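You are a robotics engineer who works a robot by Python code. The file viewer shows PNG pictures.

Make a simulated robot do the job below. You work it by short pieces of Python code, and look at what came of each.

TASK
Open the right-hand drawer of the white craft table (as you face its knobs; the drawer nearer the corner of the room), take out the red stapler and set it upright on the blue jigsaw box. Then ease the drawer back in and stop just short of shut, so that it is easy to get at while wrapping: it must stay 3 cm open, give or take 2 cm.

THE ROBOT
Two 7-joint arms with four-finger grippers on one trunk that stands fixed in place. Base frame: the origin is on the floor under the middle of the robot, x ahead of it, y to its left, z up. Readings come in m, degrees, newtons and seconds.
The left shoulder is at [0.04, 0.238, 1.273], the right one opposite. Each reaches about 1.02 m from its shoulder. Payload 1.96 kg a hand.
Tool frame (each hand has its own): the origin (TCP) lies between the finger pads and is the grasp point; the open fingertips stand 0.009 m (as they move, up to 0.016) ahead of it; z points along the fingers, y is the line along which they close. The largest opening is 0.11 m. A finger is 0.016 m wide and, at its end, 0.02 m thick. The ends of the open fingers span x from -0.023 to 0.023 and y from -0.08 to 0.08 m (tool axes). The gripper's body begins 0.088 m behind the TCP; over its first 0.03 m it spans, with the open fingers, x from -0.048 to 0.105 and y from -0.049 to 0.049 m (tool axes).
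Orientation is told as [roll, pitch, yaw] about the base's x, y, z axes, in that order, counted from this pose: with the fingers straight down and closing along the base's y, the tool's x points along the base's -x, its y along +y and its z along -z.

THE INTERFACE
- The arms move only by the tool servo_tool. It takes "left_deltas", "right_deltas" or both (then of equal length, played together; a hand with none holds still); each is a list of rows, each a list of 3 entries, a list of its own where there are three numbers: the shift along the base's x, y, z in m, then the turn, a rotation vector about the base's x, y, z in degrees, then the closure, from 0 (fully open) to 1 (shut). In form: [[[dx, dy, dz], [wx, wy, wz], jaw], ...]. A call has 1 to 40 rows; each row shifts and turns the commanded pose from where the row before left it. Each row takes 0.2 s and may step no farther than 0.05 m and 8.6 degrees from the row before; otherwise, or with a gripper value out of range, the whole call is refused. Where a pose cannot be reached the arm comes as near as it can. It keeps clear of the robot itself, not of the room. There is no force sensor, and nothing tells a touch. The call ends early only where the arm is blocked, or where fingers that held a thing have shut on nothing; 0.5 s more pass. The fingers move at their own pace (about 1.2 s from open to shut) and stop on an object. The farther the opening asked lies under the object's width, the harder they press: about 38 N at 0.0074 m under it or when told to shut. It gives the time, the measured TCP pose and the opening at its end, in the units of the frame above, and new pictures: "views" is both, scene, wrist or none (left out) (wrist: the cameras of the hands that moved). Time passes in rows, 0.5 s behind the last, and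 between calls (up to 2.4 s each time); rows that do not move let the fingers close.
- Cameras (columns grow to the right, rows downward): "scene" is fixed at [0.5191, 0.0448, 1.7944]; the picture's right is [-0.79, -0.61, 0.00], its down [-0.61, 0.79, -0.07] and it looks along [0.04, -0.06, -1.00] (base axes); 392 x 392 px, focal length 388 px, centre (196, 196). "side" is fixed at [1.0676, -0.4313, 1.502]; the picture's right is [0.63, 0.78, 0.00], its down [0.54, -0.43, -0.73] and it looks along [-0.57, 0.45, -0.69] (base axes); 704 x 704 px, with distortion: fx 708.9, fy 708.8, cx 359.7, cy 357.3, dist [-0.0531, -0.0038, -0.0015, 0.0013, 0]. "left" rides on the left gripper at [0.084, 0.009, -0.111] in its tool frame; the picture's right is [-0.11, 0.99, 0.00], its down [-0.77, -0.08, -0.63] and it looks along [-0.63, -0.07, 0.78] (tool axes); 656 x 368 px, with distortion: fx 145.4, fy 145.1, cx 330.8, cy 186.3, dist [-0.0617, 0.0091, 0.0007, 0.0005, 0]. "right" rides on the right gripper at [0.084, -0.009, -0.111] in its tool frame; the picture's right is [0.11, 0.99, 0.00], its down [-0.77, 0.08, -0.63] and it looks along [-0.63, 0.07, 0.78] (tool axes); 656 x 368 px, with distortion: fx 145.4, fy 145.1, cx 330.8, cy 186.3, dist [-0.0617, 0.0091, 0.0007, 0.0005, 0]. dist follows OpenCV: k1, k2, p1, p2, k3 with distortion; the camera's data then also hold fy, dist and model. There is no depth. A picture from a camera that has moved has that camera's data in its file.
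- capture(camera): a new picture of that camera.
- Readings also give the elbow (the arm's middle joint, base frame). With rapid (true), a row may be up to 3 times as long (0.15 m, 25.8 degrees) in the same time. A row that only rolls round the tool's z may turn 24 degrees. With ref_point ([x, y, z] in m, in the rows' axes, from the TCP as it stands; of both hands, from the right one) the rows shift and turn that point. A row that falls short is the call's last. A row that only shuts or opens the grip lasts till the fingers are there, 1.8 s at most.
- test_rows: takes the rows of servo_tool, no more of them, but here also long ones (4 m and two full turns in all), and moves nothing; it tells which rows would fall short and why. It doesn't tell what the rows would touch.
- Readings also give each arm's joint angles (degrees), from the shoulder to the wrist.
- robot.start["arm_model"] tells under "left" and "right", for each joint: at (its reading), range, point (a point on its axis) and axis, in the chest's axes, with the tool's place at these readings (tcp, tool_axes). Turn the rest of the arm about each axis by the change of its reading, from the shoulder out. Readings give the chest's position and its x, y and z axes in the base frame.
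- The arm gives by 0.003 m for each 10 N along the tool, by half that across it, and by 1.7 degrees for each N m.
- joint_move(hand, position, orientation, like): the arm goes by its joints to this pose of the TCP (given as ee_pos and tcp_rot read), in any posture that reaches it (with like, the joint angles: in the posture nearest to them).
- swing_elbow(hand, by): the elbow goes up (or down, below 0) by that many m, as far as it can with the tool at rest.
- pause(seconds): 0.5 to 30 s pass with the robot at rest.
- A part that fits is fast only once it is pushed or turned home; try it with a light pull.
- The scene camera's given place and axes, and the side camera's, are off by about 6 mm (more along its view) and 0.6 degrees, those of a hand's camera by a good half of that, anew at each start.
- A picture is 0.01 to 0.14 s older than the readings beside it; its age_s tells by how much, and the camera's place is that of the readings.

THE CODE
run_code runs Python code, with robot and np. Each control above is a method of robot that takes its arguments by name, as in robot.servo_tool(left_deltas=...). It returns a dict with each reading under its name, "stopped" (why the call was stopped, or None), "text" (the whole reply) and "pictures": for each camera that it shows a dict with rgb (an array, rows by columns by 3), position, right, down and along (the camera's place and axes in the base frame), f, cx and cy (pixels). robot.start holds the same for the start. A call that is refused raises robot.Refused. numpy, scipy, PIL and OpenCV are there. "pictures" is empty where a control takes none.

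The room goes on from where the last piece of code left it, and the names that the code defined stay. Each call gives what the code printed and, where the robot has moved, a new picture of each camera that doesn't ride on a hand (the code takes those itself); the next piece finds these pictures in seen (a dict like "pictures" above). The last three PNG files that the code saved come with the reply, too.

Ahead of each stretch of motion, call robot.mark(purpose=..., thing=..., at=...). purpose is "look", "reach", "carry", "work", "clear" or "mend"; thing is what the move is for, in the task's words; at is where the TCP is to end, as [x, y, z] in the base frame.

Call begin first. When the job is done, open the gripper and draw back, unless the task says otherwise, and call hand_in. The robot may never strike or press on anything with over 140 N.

Request:
begin()

```text
The code runs in /workdir/runs/start0.
time_s: 0.0
left_ee_pos: [0.6368, 0.3644, 0.9771]
left_tcp_rot: [0.0, 0.0, 5.2]
left_opening: 0.1102
left_joint angles: [63.7, 45.5, -57.2, 88.1, 116.6, -127.8, 85.9]
left_elbow: [0.3444, 0.5314, 1.1421]
right_ee_pos: [0.6073, -0.1756, 1.0028]
right_tcp_rot: [0.0, 0.0, 5.0]
right_opening: 0.1099
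right_joint angles: [85.2, 34.9, -89.5, 97.4, 119.9, -107.1, 91.6]
right_elbow: [0.4164, -0.4637, 1.242]
chest position: [0.0007, -0.0002, 1.2731]
chest axes: [[1.0, 0.0, 0.0], [0.0, 1.0, 0.0], [0.0, 0.0, 1.0]]
at 0 s; pictures: scene, side
```

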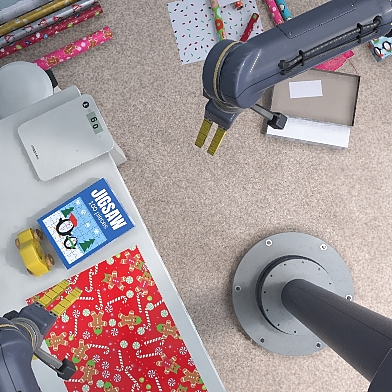

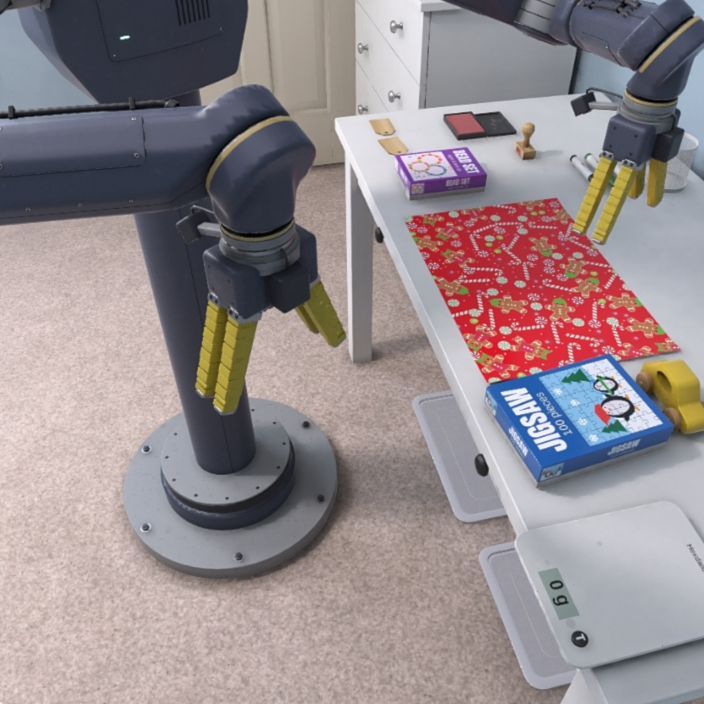

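```python
import numpy as np, cv2, json
from PIL import Image
S=robot.start
print(S.keys())
for k,v in S.items():
    if k not in('pictures',): print(k, v)
P={}
for c in ['scene','side','left','right']:
    r=robot.capture(camera=c)
    p=r['pictures'][c]; P[c]=p
    print(c,{k:v for k,v in p.items() if k!='rgb'})
def save(p,name,s=2,box=None):
    im=Image.fromarray(np.array(p['rgb']).astype(np.uint8))
    if box: im=im.crop(box)
    im=im.resize((int(im.width*s),int(im.height*s)),Image.LANCZOS); im.save(name)
save(P['scene'],'scene.png',3);save(P['left'],'left.png',2);save(P['right'],'right.png',2)
```

```text
dict_keys(['stopped', 'text', 'time_s', 'left_ee_pos', 'left_tcp_rot', 'left_opening', 'left_joint angles', 'left_elbow', 'right_ee_pos', 'right_tcp_rot', 'right_opening', 'right_joint angles', 'right_elbow', 'chest position', 'chest axes', 'pictures', 'arm_model'])
stopped None
text time_s: 0.0
left_ee_pos: [0.6368, 0.3644, 0.9771]
left_tcp_rot: [0.0, 0.0, 5.2]
left_opening: 0.1102
left_joint angles: [63.7, 45.5, -57.2, 88.1, 116.6, -127.8, 85.9]
left_elbow: [0.3444, 0.5314, 1.1421]
right_ee_pos: [0.6073, -0.1756, 1.0028]
right_tcp_rot: [0.0, 0.0, 5.0]
right_opening: 0.1099
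right_joint angles: [85.2, 34.9, -89.5, 97.4, 119.9, -107.1, 91.6]
right_elbow: [0.4164, -0.4637, 1.242]
chest position: [0.0007, -0.0002, 1.2731]
chest axes: [[1.0, 0.0, 0.0], [0.0, 1.0, 0.0], [0.0, 0.0, 1.0]]
time_s 0.0
left_ee_pos [0.6368, 0.3644, 0.9771]
left_tcp_rot [0.0, 0.0, 5.2]
left_opening 0.1102
left_joint angles [63.7, 45.5, -57.2, 88.1, 116.6, -127.8, 85.9]
left_elbow [0.3444, 0.5314, 1.1421]
right_ee_pos [0.6073, -0.1756, 1.0028]
right_tcp_rot [0.0, 0.0, 5.0]
right_opening 0.1099
right_joint angles [85.2, 34.9, -89.5, 97.4, 119.9, -107.1, 91.6]
right_elbow [0.4164, -0.4637, 1.242]
chest position [0.0007, -0.0002, 1.2731]
chest axes [[1.0, 0.0, 0.0], [0.0, 1.0, 0.0], [0.0, 0.0, 1.0]]
arm_model {'left': {'at': [63.67, 45.54, -57.16, 88.09, 116.62, -127.79, 85.89], 'range': [[-66.0, 170.0], [-23.0, 147.0], [-147.0, 147.0], [2.0, 144.0], [-164.0, 164.0], [-164.0, 164.0], [-172.0, 172.0]], 'point': [[0.04, 0.1611, 0.0], [0.04, 0.2383, 0.0], [0.1233, 0.3331, -0.0412], [0.3435, 0.5347, -0.1302], [0.4512, 0.4969, -0.1177], [0.6377, 0.3651, -0.0687], [0.6377, 0.3651, -0.1237]], 'axis': [[0.0, -1.0, 0.0], [0.4435, 0.0, 0.8963], [-0.6277, -0.7138, 0.3107], [-0.0258, -0.3798, -0.9247], [-0.7985, 0.5643, -0.2095], [-0.855, -0.1378, 0.5], [-0.0002, 0.0001, 1.0]], 'slides': [False, False, False, False, False, False, False], 'tcp': [0.6377, 0.3651, -0.2966], 'tool_axes': [[-0.9961, -0.0881, -0.0002], [-0.0881, 0.9961, -0.0001], [0.0002, -0.0001, -1.0]]}, 'right': {'at': [85.18, 34.94, -89.47, 97.36, 119.87, -107.07, 91.57], 'range': [[-66.0, 170.0], [-23.0, 147.0], [-147.0, 147.0], [2.0, 144.0], [-164.0, 164.0], [-164.0, 164.0], [-172.0, 172.0]], 'point': [[0.04, -0.1611, 0.0], [0.04, -0.2383, 0.0], [0.1484, -0.3143, -0.0091], [0.4204, -0.4646, -0.0318], [0.5004, -0.3825,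 -0.0375], [0.6083, -0.1755, -0.0444], [0.6083, -0.1755, -0.0994]], 'axis': [[0.0, -1.0, 0.0], [-0.084, 0.0, -0.9965], [0.8169, -0.5727, -0.0689], [0.0788, -0.0075, 0.9969], [0.4621, 0.8863, -0.0298], [0.8604, 0.0989, -0.4999], [0.0003, 0.0001, -1.0]], 'slides': [False, False, False, False, False, False, False], 'tcp': [0.6084, -0.1755, -0.2723], 'tool_axes': [[-0.9962, -0.0869, -0.0003], [-0.0869, 0.9962, 0.0], [0.0003, 0.0001, -1.0]]}}
scene {'position': array([0.5191, 0.0448, 1.7944]), 'right': array([-0.7893, -0.614 ,  0.    ]), 'down': array([-0.6124,  0.7872, -0.072 ]), 'along': array([ 0.0442, -0.0568, -0.9974]), 'f': 387.8, 'cx': 196.0, 'cy': 196.0, 'age_s': 0.05}
side {'position': array([ 1.0676, -0.4313,  1.502 ]), 'right': array([0.6251, 0.7805, 0.    ]), 'down': array([ 0.5372, -0.4302, -0.7255]), 'along': array([-0.5663,  0.4535, -0.6882]), 'f': 708.9, 'cx': 359.7, 'cy': 357.3, 'fy': 708.8, 'dist': array([-0.0531, -0.0038, -0.0015,  0.0013,  0.    ]), 'model': 'radial', 'age_s': 0.049}
left {'position': array([0.5525, 0.3662, 1.0867]), 'right': array([0.0193, 0.9998, 0.0022]), 'down': array([ 0.7759, -0.0163,  0.6307]), 'along': array([ 0.6306, -0.0104, -0.776 ]), 'f': 145.4, 'cx': 330.8, 'cy': 186.3, 'fy': 145.1, 'dist': array([-0.0617,  0.0091,  0.0007,  0.0005,  0.    ]), 'model': 'radial', 'age_s': 0.036}
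right {'position': array([ 0.5276, -0.1912,  1.1132]), 'right': array([-0.1932,  0.9812,  0.001 ]), 'down': array([0.7631, 0.1497, 0.6287]), 'along': array([ 0.6167,  0.1222, -0.7776]), 'f': 145.4, 'cx': 330.8, 'cy': 186.3, 'fy': 145.1, 'dist': array([-0.0617,  0.0091,  0.0007,  0.0005,  0.    ]), 'model': 'radial', 'age_s': 0.035}
at 0 s; pictures: scene.png, left.png, right.png
```

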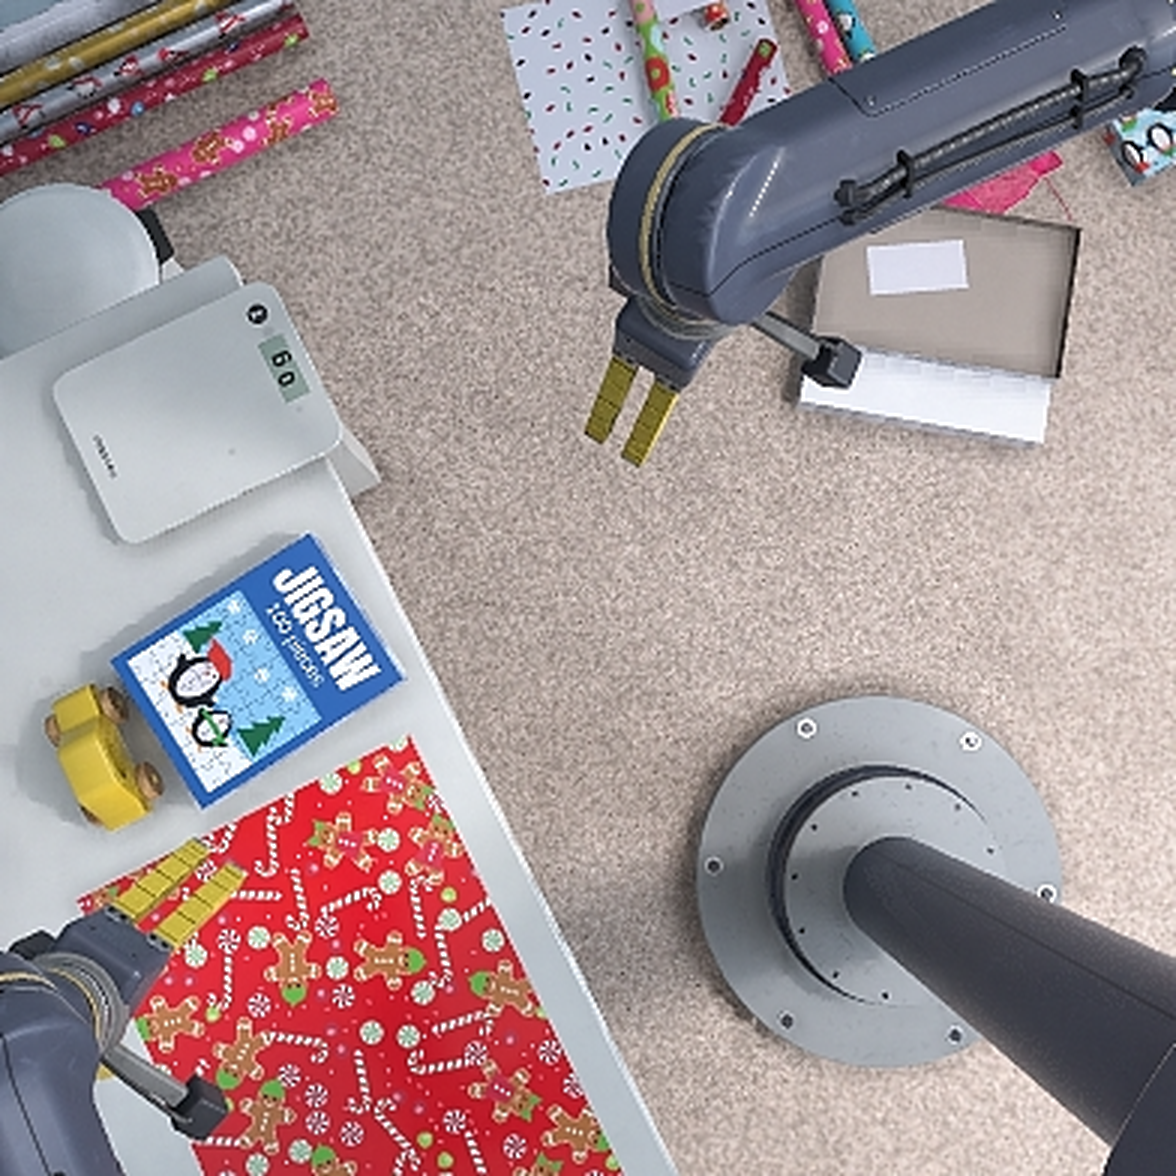

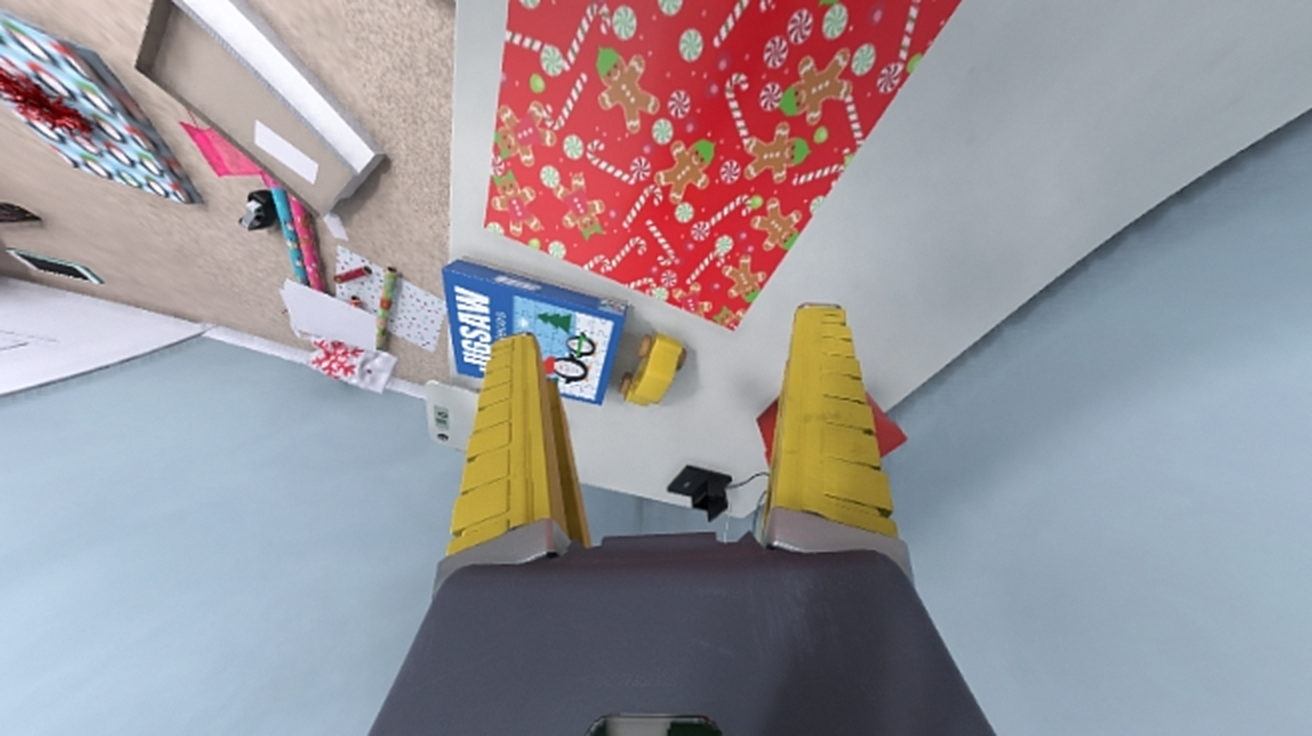

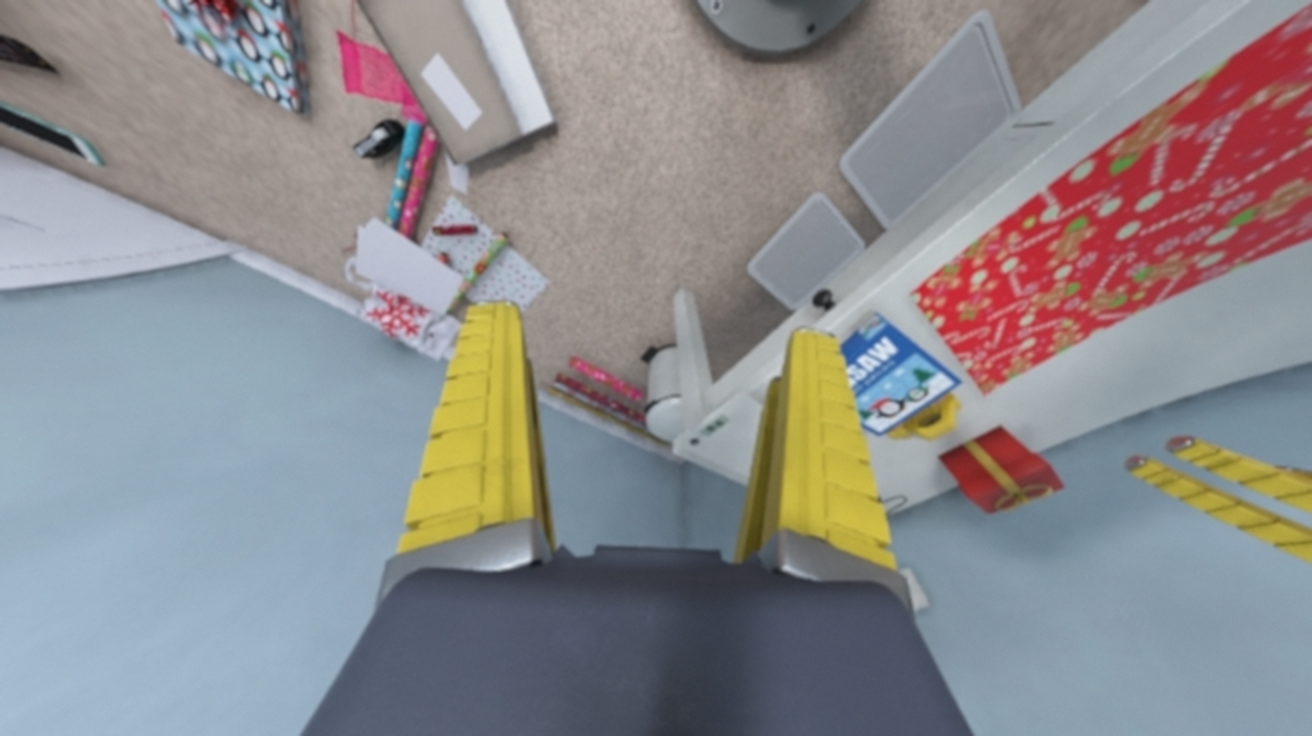

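```python
save(P['side'],'a.png',4,(400,330,704,620));save(P['side'],'b.png',2);save(P['right'],'c.png',6,(320,30,560,250))
```

```text
at 0 s; pictures: a.png, b.png, c.png
```

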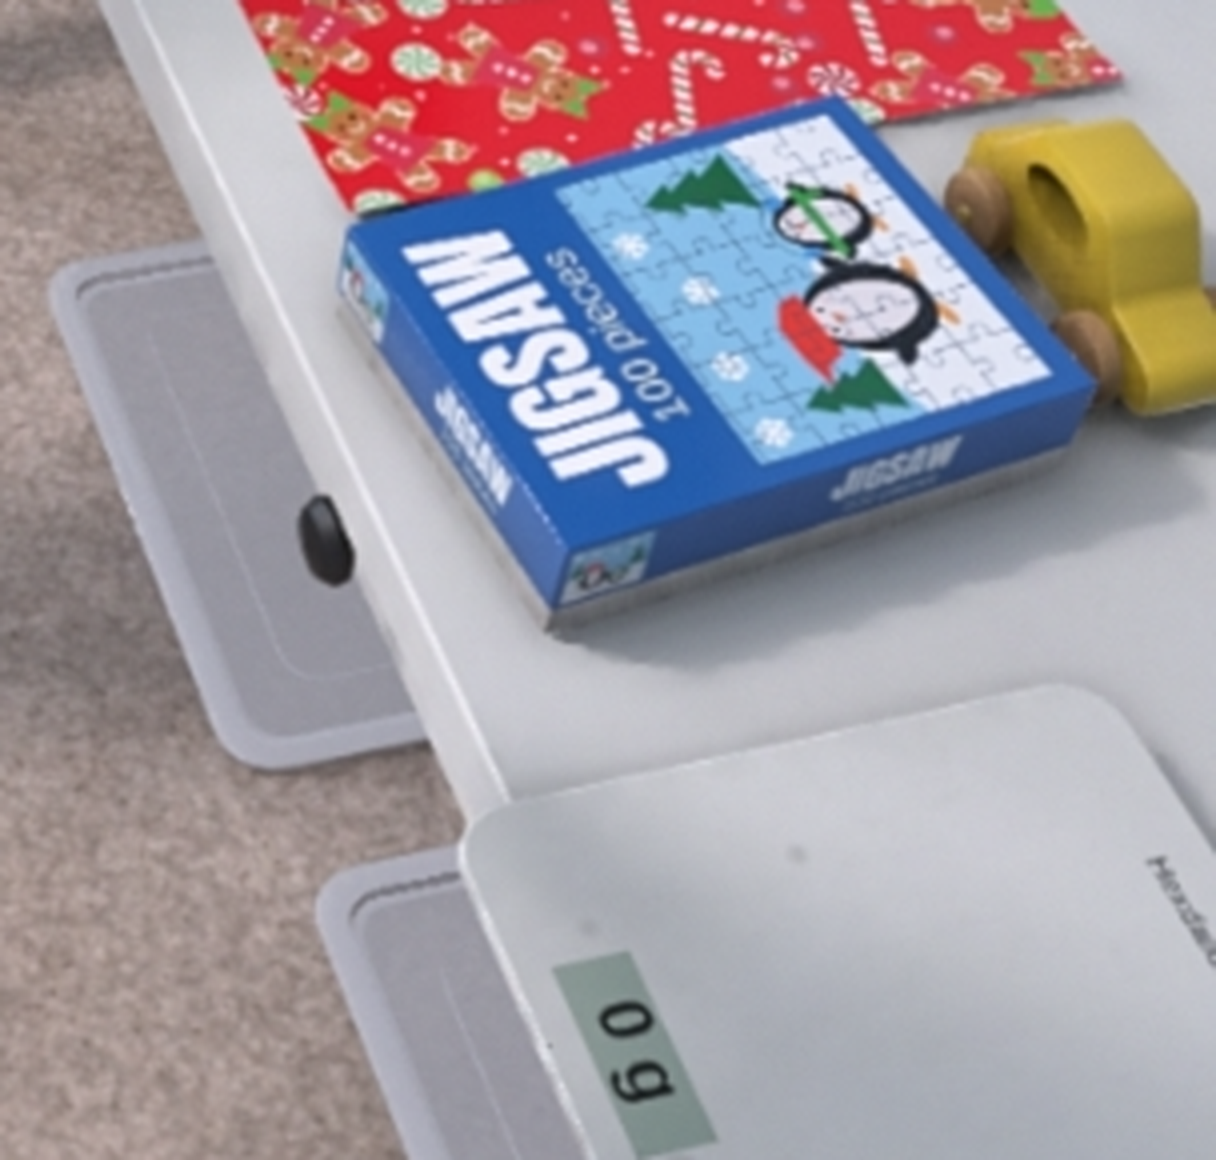

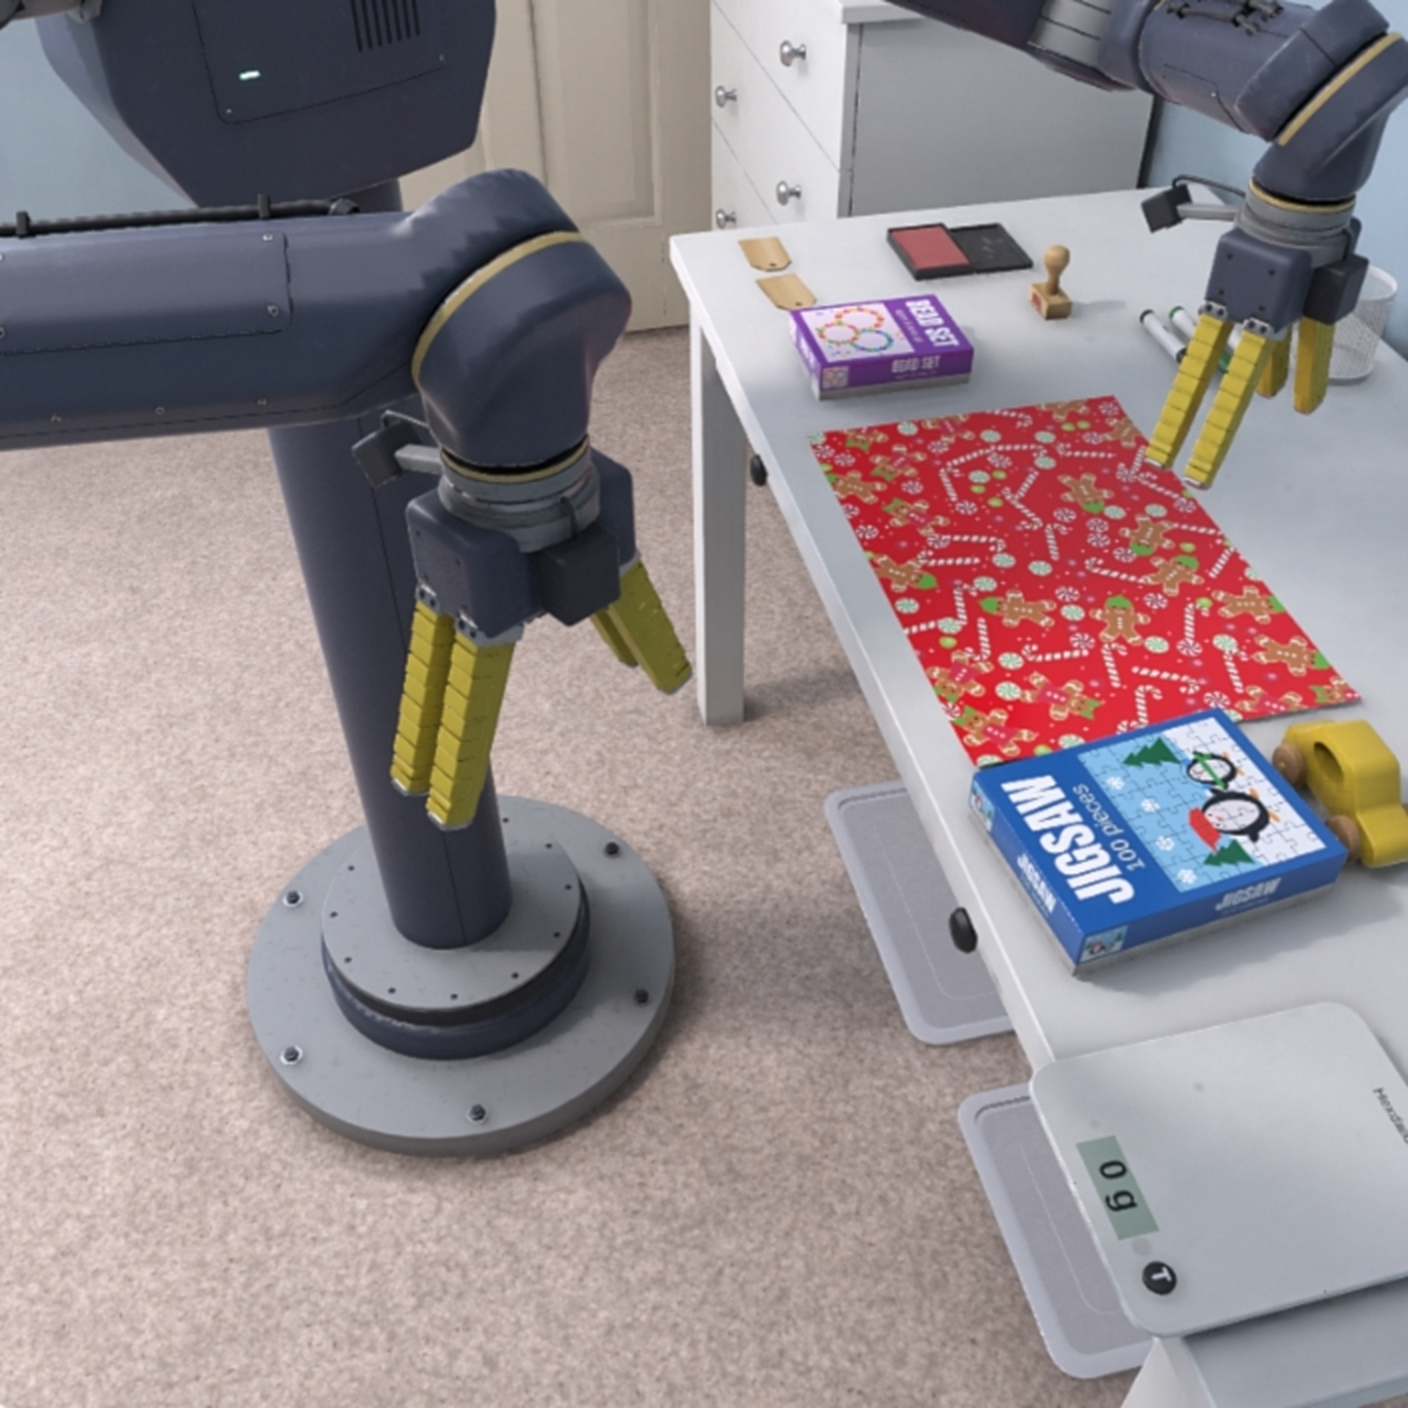

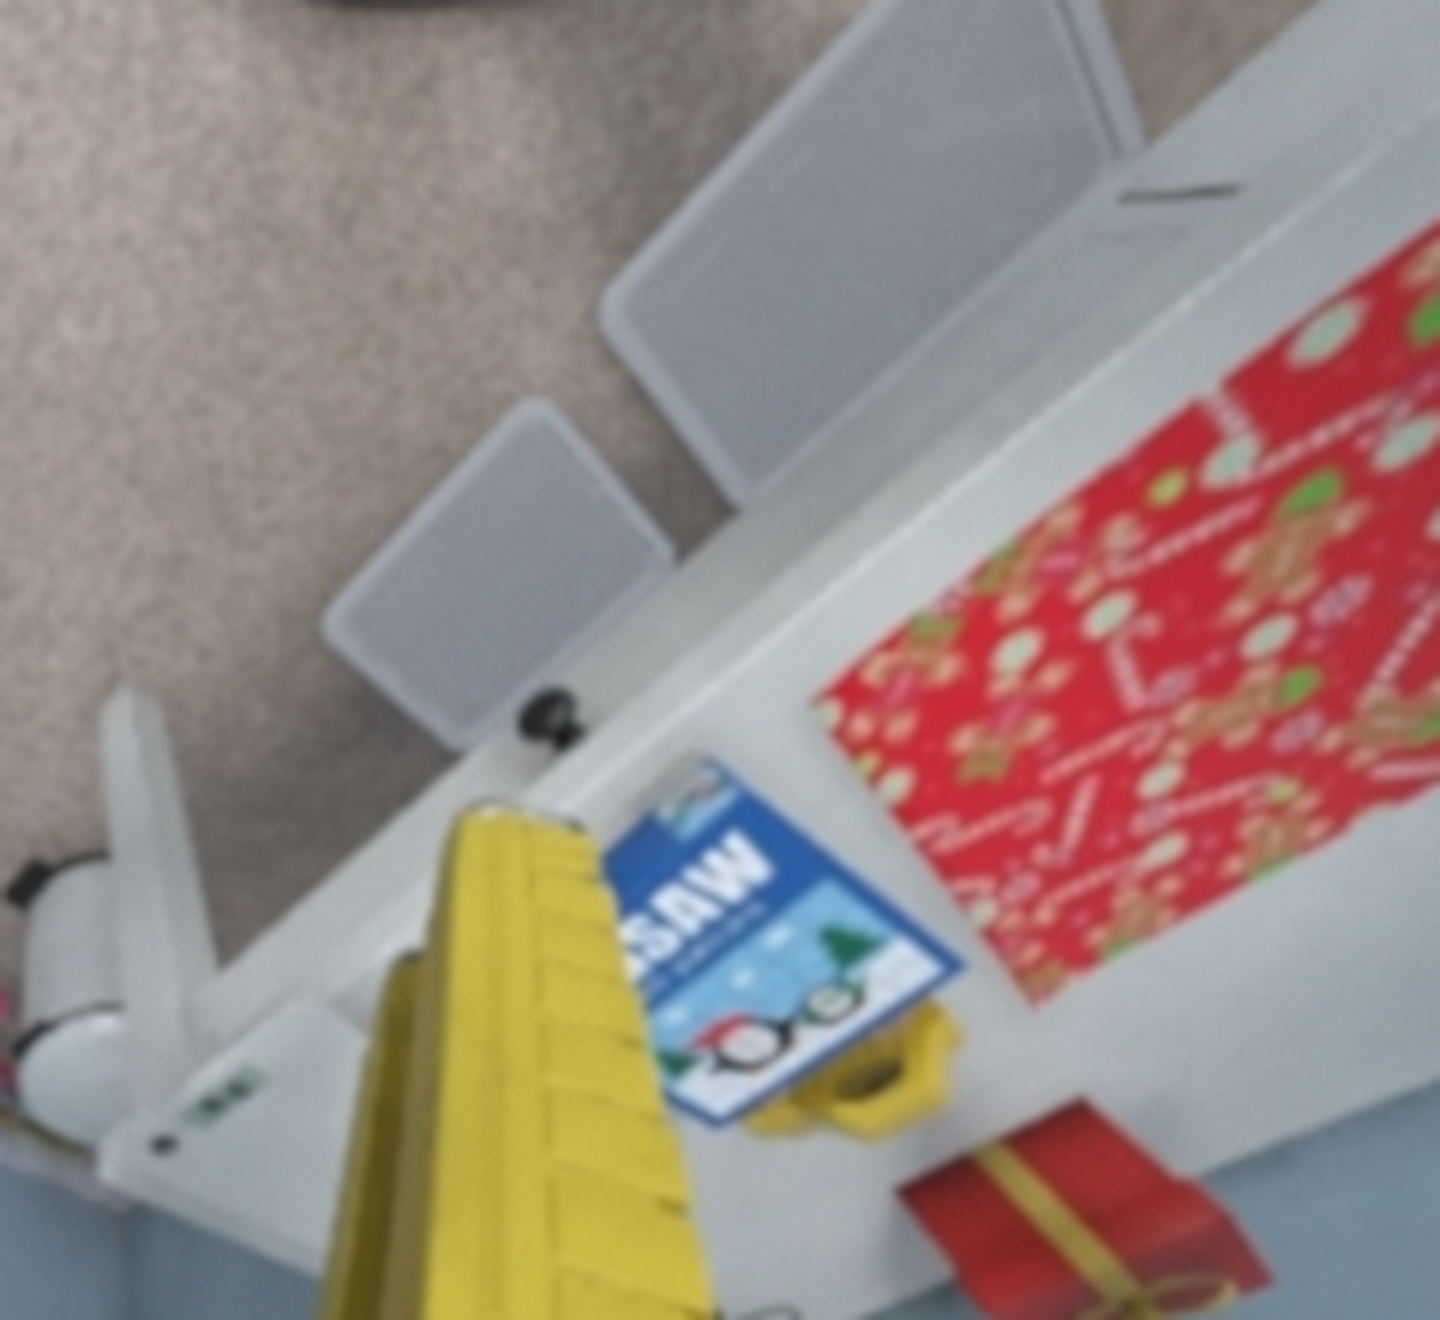

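```python
np.set_printoptions(precision=4,suppress=True,linewidth=150)
from scipy.spatial.transform import Rotation as Rot
def KD(p):
    K=np.array([[p['f'],0,p['cx']],[0,p.get('fy',p['f']),p['cy']],[0,0,1.]]); D=np.array(p.get('dist',np.zeros(5)),float); return K,D
def Rc(p): return np.array([p['right'],p['down'],p['along']],float)
def ray(p,uv):
    K,D=KD(p)
    x=cv2.undistortPointsIter(np.array([[uv]],float),K,D,None,None,(3,100,1e-9))[0,0]
    d=Rc(p).T@np.array([x[0],x[1],1]); return np.array(p['position'],float),d/np.linalg.norm(d)
def proj(p,X):
    K,D=KD(p); X=np.atleast_2d(X); c=(X-p['position'])@Rc(p).T
    return cv2.projectPoints(c,np.zeros(3),np.zeros(3),K,D)[0][:,0]
def tri(*obs):
    A=np.zeros((3,3));b=np.zeros(3);rs=[ray(p,uv) for p,uv in obs]
    for o,d in rs:
        M=np.eye(3)-np.outer(d,d);A+=M;b+=M@o
    X=np.linalg.solve(A,b)
    return X,np.array([np.linalg.norm(np.cross(X-o,d)) for o,d in rs])
def onz(p,uv,z):
    o,d=ray(p,uv); return o+d*(z-o[2])/d[2]
sc,sd,L,Rr=P['scene'],P['side'],P['left'],P['right']
A=lambda u,v:(400+u/4,330+v/4); C=lambda u,v:(320+u/6,30+v/6); s3=lambda u,v:(u/3,v/3); h=lambda u,v:(u/2,v/2)
print('knob',tri((sd,A(324,540)),(Rr,C(546,716))))
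print('box1',tri((sd,A(352,226)),(sc,s3(403,678)),(Rr,C(715,760))))
print('box2',tri((sd,A(568,546)),(sc,s3(308,533))))
print('box3',tri((sd,A(1095,380)),(sc,s3(110,660)),(Rr,C(720,1128))))
print('box4',tri((sd,A(838,96)),(sc,s3(203,808)),(Rr,C(967,965))))
print('paper',tri((sd,A(1124,82)),(sc,s3(78,897)),(Rr,C(1035,1008)),(L,h(735,331))))
print('paper2',tri((sc,s3(411,735)),(Rr,C(808,702)),(L,h(484,227))))
```

```text
knob (array([0.674 , 0.112 , 0.6676]), array([0.0015, 0.0015]))
box1 (array([0.641 , 0.1431, 0.7737]), array([0.0107, 0.0058, 0.0135]))
box2 (array([0.7828, 0.0967, 0.7877]), array([0.0036, 0.0036]))
box3 (array([0.851 , 0.2848, 0.7889]), array([0.004 , 0.005 , 0.0061]))
box4 (array([0.7089, 0.3347, 0.7864]), array([0.0042, 0.0044, 0.0056]))
paper (array([0.7539, 0.4677, 0.7511]), array([0.0013, 0.0091, 0.0026, 0.0065]))
paper2 (array([0.6133, 0.1783, 0.751 ]), array([0.0086, 0.0052, 0.0057]))
at 0 s; pictures: none, as the robot has not moved
```

```python
for nm,p,pts in [('scene',sc,[s3(232,262),s3(345,480),s3(500,812),s3(677,1172)]),('side',sd,[h(672,238),A(130,0),A(300,360),A(505,795)]),('right',Rr,[C(1438,95),C(1185,305),C(860,565),C(600,790)]),('left',L,[h(457,2),h(450,240)])]:
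    X=np.array([onz(p,q,0.75) for q in pts]);print(nm);print(X); d=X[-1]-X[0]; print(np.degrees(np.arctan(d[1]/d[0])))
print('knob2',onz(sd,h(758,469),0.668))
print('gap',onz(Rr,C(1120,200),0.63),onz(Rr,C(1240,190),0.72))
save(sc,'a.png',8,(0,70,150,290))
save(L,'b.png',6,(200,90,400,240))
```

```text
scene
[[ 1.0079 -0.0509  0.75  ]
 [ 0.7994  0.0431  0.75  ]
 [ 0.5046  0.1906  0.75  ]
 [ 0.1921  0.3392  0.75  ]]
-25.557347708696742
side
[[-0.2372  0.5402  0.75  ]
 [ 0.4722  0.1954  0.75  ]
 [ 0.651   0.1108  0.75  ]
 [ 0.8174  0.0322  0.75  ]]
-25.719257482128032
right
[[0.3921 0.2267 0.75  ]
 [0.4495 0.2042 0.75  ]
 [0.5557 0.1515 0.75  ]
 [0.676  0.1008 0.75  ]]
-23.91030233752407
left
[[0.4541 0.2111 0.75  ]
 [0.6286 0.1276 0.75  ]]
-25.55888807207319
knob2 [0.1149 0.3833 0.668 ]
gap [0.3995 0.2668 0.63  ] [0.4117 0.2223 0.72  ]
at 0 s; pictures: a.png, b.png
```

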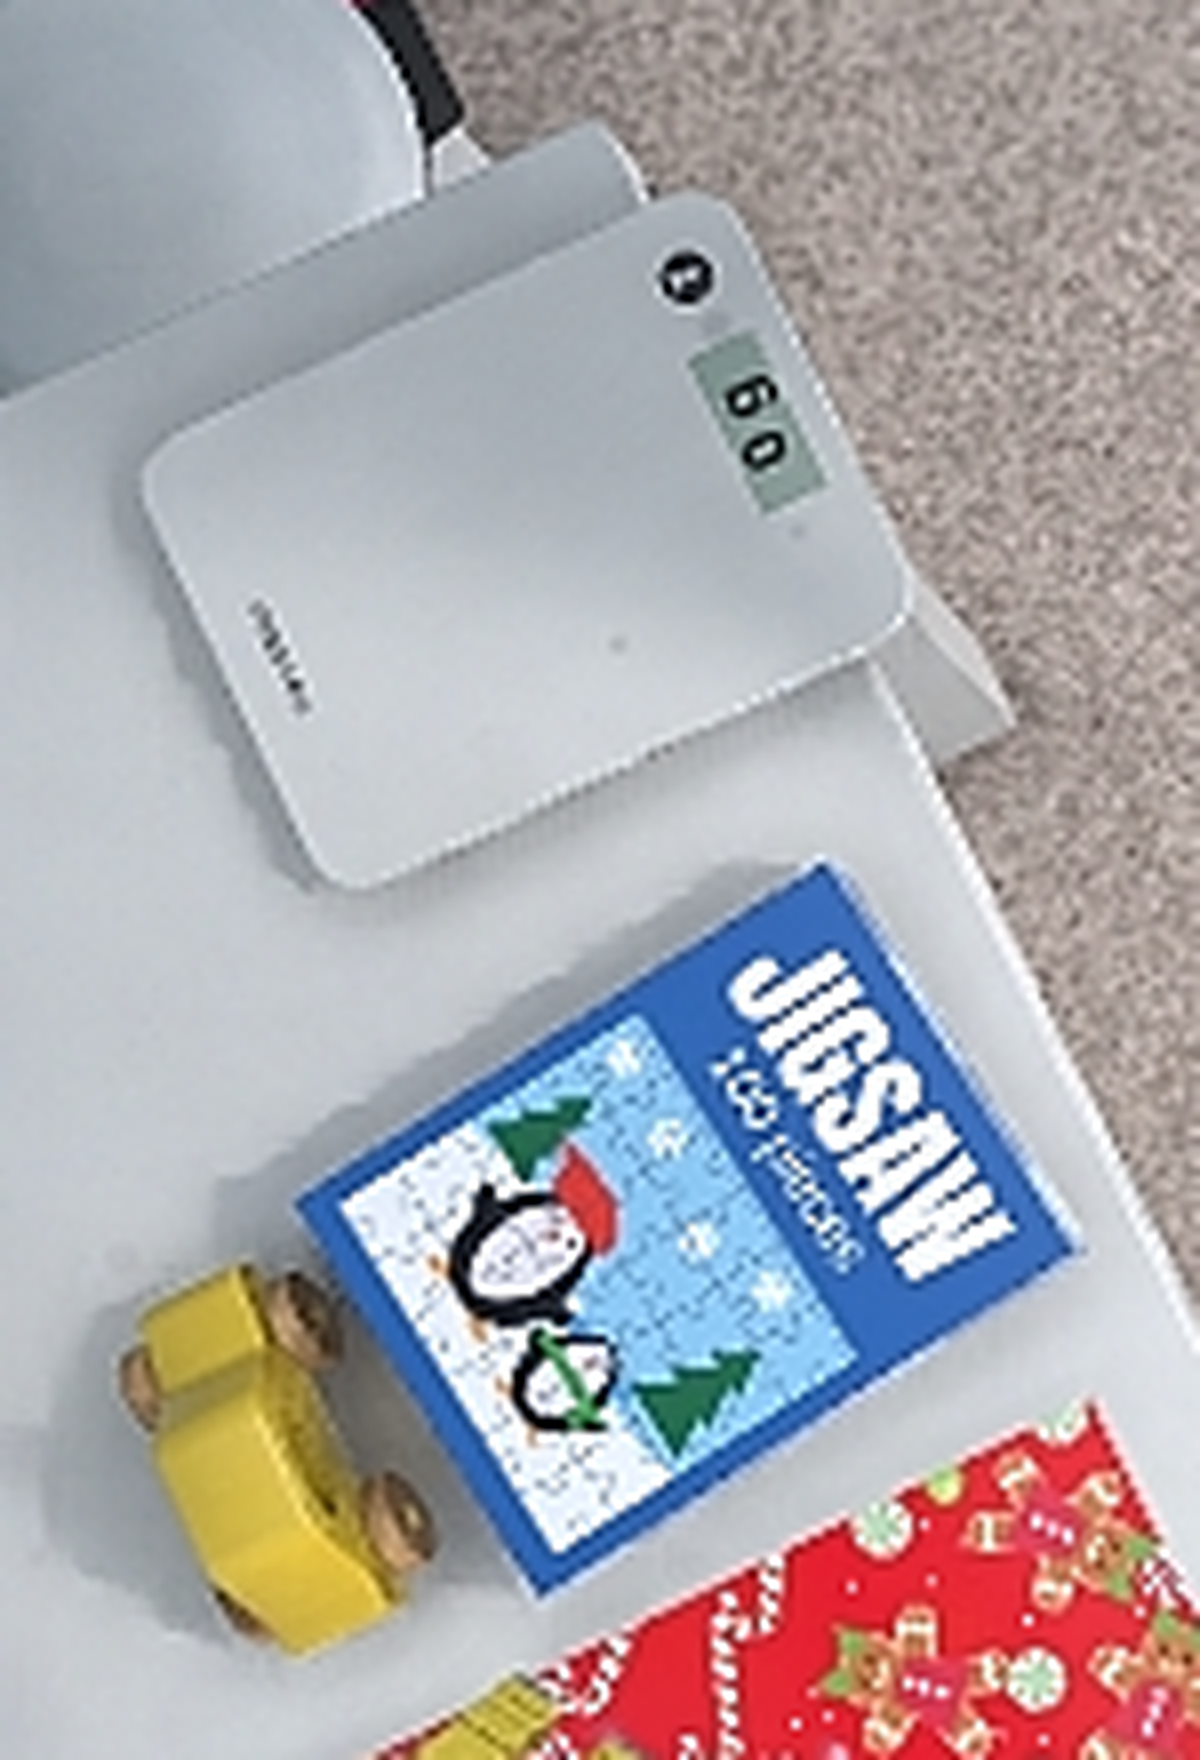

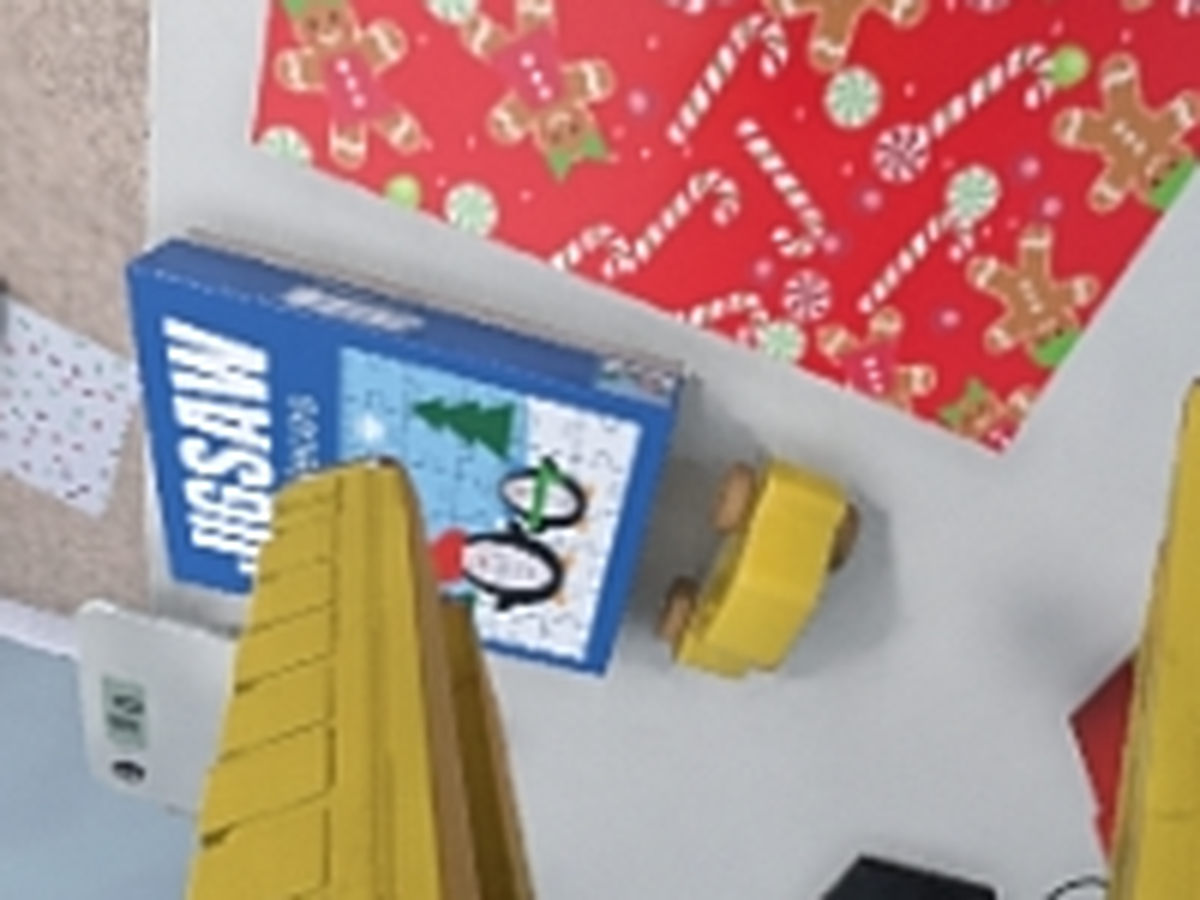

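```python
th=np.radians(-25.6); U=np.array([np.cos(th),np.sin(th),0]); N=np.array([-np.sin(th),np.cos(th),0]); Z=np.array([0,0,1.])
T=np.array([U,N,Z])  # base->table
def t2b(u,n,z): return u*U+n*N+z*Z
R0=np.diag([-1.,1,-1])
def rpy2R(r): return Rot.from_euler('xyz',r,degrees=True).as_matrix()@R0
def R2rpy(R): return Rot.from_matrix(R@R0.T).as_euler('xyz',degrees=True)
AM=S['arm_model'];CH=np.array(S['chest position'])
def fk(hand,q):
    m=AM[hand];R=np.eye(3);t=np.zeros(3);pts=[]
    for i in range(7):
        a=np.array(m['axis'][i]);a/=np.linalg.norm(a);p=np.array(m['point'][i])
        pts.append(R@p+t+CH)
        Ri=Rot.from_rotvec(a*np.radians(q[i]-m['at'][i])).as_matrix()
        t=R@(p-Ri@p)+t;R=R@Ri
    return R@np.array(m['tcp'])+t+CH,R@np.array(m['tool_axes']).T,np.array(pts)
state=dict(S)
def pose(hand): return np.array(state[hand+'_ee_pos']),rpy2R(state[hand+'_tcp_rot'])
def knobR(tilt,camup=False):
    t=np.radians(tilt);z=np.cos(t)*N-np.sin(t)*Z; x=-(np.sin(t)*N+np.cos(t)*Z)
    if camup:x=-x
    return np.array([x,np.cross(z,x),z]).T
def rows_from(poses,jaws):
    out=[]
    for (p0,Ra),(p1,Rb),j in zip(poses[:-1],poses[1:],jaws):
        out.append([(p1-p0).tolist(),Rot.from_matrix(Rb@Ra.T).as_rotvec(degrees=True).tolist(),float(j)])
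    return out
from math import comb
def path(p0,Ra,ctrl,Rb,n,j0,j1,ease=True,rs=(0,1)):
    pts=[np.array(p0)]+[np.array(c) for c in ctrl];k=len(pts)-1
    rv=Rot.from_matrix(Rb@Ra.T).as_rotvec();ps=[];js=[]
    for i in range(n+1):
        s=i/n
        if ease: s=0.35*s+0.65*(3*s*s-2*s**3)
        p=sum(comb(k,m)*s**m*(1-s)**(k-m)*pts[m] for m in range(k+1))
        sr=np.clip((s-rs[0])/(rs[1]-rs[0]),0,1)
        ps.append((p,Rot.from_rotvec(rv*sr).as_matrix()@Ra));js.append(j0+(j1-j0)*min(1,1.5*i/n))
    return rows_from(ps,js[1:])
K0=np.array([0.674,0.112,0.668]);print(T@K0)
p0,Ra=pose('right')
for cu in(False,True):
  for tilt in (15,20,25,30):
    Rb=knobR(tilt,cu)
    pre=K0-0.09*Rb[:,2]
    rows=path(p0,Ra,[pre],Rb,24,0,0.4)+path(pre,Rb,[K0],Rb,4,.4,.4)+path(K0,Rb,[K0-0.3*N],Rb,10,1,1)
    r=robot.test_rows(right_deltas=rows);print(cu,tilt,R2rpy(Rb),r['text'])
print(r)
```

```text
[0.5594 0.3922 0.668 ]
False 15 [ -0.  -75.   64.4] every row is in reach
False 20 [ -0.  -70.   64.4] every row is in reach
False 25 [  0.  -65.   64.4] every row is in reach
False 30 [  0.  -60.   64.4] every row is in reach
True 15 [   0.    75.  -115.6] every row is in reach
True 20 [   0.    70.  -115.6] every row is in reach
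True 25 [  -0.    65.  -115.6] every row is in reach
True 30 [  -0.    60.  -115.6] every row is in reach
{'stopped': None, 'text': 'every row is in reach', 'every row is in reach': '', 'pictures': {}}
at 0 s; pictures: scene, side
```

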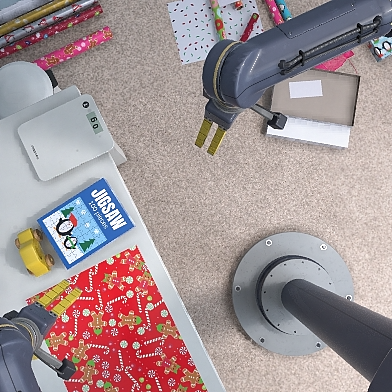

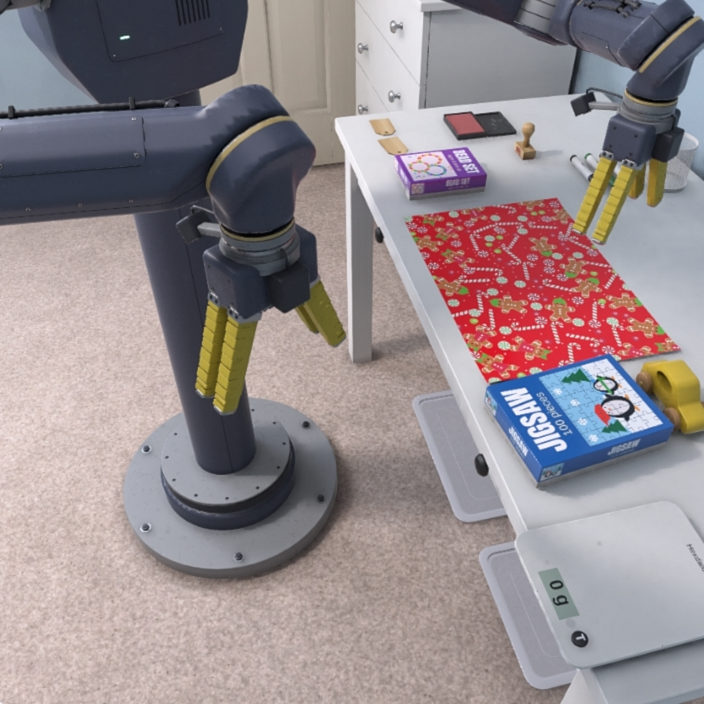

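```python
def ikstep(hand,q,p,R):
    q=np.array(q,float)
    for it in range(60):
        pp,RR,_=fk(hand,q);e=np.r_[p-pp,0.2*Rot.from_matrix(R@RR.T).as_rotvec()]
        if np.linalg.norm(e)<1e-5:break
        J=np.zeros((6,7))
        for i in range(7):
            d=q.copy();d[i]+=0.01;p2,R2,_=fk(hand,d);J[:,i]=np.r_[p2-pp,0.2*Rot.from_matrix(R2@RR.T).as_rotvec()]/np.radians(0.01)
        q+=np.degrees(J.T@np.linalg.solve(J@J.T+1e-4*np.eye(6),e))
    return q,np.linalg.norm(e)
def sim(hand,rows,every=4,q=None,pR=None):
    q=state[hand+'_joint angles'] if q is None else q
    p,R=pose(hand) if pR is None else pR
    for i,r in enumerate(rows):
        p=p+r[0];R=Rot.from_rotvec(r[1],degrees=True).as_matrix()@R
        q,e=ikstep(hand,q,p,R)
        if (i+1)%every==0 or i==len(rows)-1:print(i,np.round(q),round(e,4),'elbow',fk(hand,q)[2][3])
    return q
for cu,tilt in((False,15),(False,22),(True,22)):
    Rb=knobR(tilt,cu);pre=K0-0.09*Rb[:,2]
    rows=path(p0,Ra,[pre],Rb,24,0,0.4)+path(pre,Rb,[K0],Rb,4,.4,.4)+path(K0,Rb,[K0-0.3*N],Rb,10,1,1)
    print(cu,tilt);sim('right',rows,7)
def rect(p,z,u0,u1,n0,n1,res):
    us=np.arange(u0,u1,res);ns=np.arange(n1,n0,-res);uu,nn=np.meshgrid(us,ns)
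    X=uu.reshape(-1,1)*U+nn.reshape(-1,1)*N+z*Z
    c=(X-p['position'])@Rc(p).T;K,D=KD(p);x=c[:,0]/c[:,2];y=c[:,1]/c[:,2];r2=x*x+y*y;k=1+D[0]*r2+D[1]*r2*r2
    xd=x*k+2*D[2]*x*y+D[3]*(r2+2*x*x);yd=y*k+D[2]*(r2+2*y*y)+2*D[3]*x*y
    mx=(K[0,0]*xd+K[0,2]-0.5);my=(K[1,1]*yd+K[1,2]-0.5);mx[c[:,2]<=0]=-10
    return cv2.remap(np.array(p['rgb']).astype(np.uint8),mx.reshape(uu.shape).astype(np.float32),my.reshape(uu.shape).astype(np.float32),cv2.INTER_CUBIC)
ims=[rect(p,0.751,-0.1,0.75,0.35,0.8,0.001) for p in(sc,sd,L,Rr)]
Image.fromarray(np.vstack([np.hstack(ims[:2]),np.hstack(ims[2:])])).save('a.png')
```

```text
False 15
6 [ 69.  37. -80. 105.  92. -89.  77.] 0.0 elbow [ 0.3939 -0.4756  1.1467]
13 [ 47.  34. -74.  98.  55. -45.  40.] 0.0 elbow [ 0.3272 -0.4595  1.0162]
20 [  52.   23. -104.   68.   48.   20.    6.] 0.0 elbow [ 0.3687 -0.3805  1.0101]
27 [  50.   -1. -118.   25.   34.   46.   19.] 0.0 elbow [ 0.368  -0.1982  0.9762]
34 [  49.   30. -111.   64.   36.   43.    1.] 0.0 elbow [ 0.3312 -0.4358  1.0018]
37 [  48.   37. -113.   68.   32.   48.   -0.] 0.0 elbow [ 0.3069 -0.4825  1.0152]
False 22
6 [ 71.  36. -81. 104.  94. -91.  77.] 0.0 elbow [ 0.3989 -0.4707  1.1518]
13 [ 49.  33. -74.  98.  60. -52.  41.] 0.0 elbow [ 0.3405 -0.4526  1.0256]
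20 [  57.   23. -108.   73.   66.   11.   -3.] 0.0 elbow [ 0.3875 -0.3837  1.0374]
27 [  56.    1. -128.   36.   50.   36.   16.] 0.0 elbow [ 0.3967 -0.2166  1.0091]
34 [  56.   30. -121.   70.   50.   36.   -4.] 0.0 elbow [ 0.3587 -0.4366  1.0352]
37 [  56.   37. -124.   73.   46.   41.   -5.] 0.0 elbow [ 0.3351 -0.4831  1.0486]
True 22
6 [ 75.  33. -85.  88. 121. -92.  99.] 0.0 elbow [ 0.4168 -0.4531  1.1759]
13 [ 55.  30. -75.  77. 119. -60. 106.] 0.0 elbow [ 0.3742 -0.431   1.0526]
20 [ 37.  21. -65.  67. 121. -32. 104.] 0.0 elbow [ 0.3082 -0.3676  0.9434]
27 [ 36.   0. -50.  37. 129. -36.  86.] 0.0 elbow [ 0.3173 -0.2145  0.9269]
34 [ 22.  28. -50.  70. 130. -36.  93.] 0.0 elbow [ 0.2097 -0.4234  0.9068]
37 [ 17.  34. -46.  73. 135. -40.  90.] 0.0 elbow [ 0.1721 -0.4664  0.9157]
at 0 s; pictures: a.png
```

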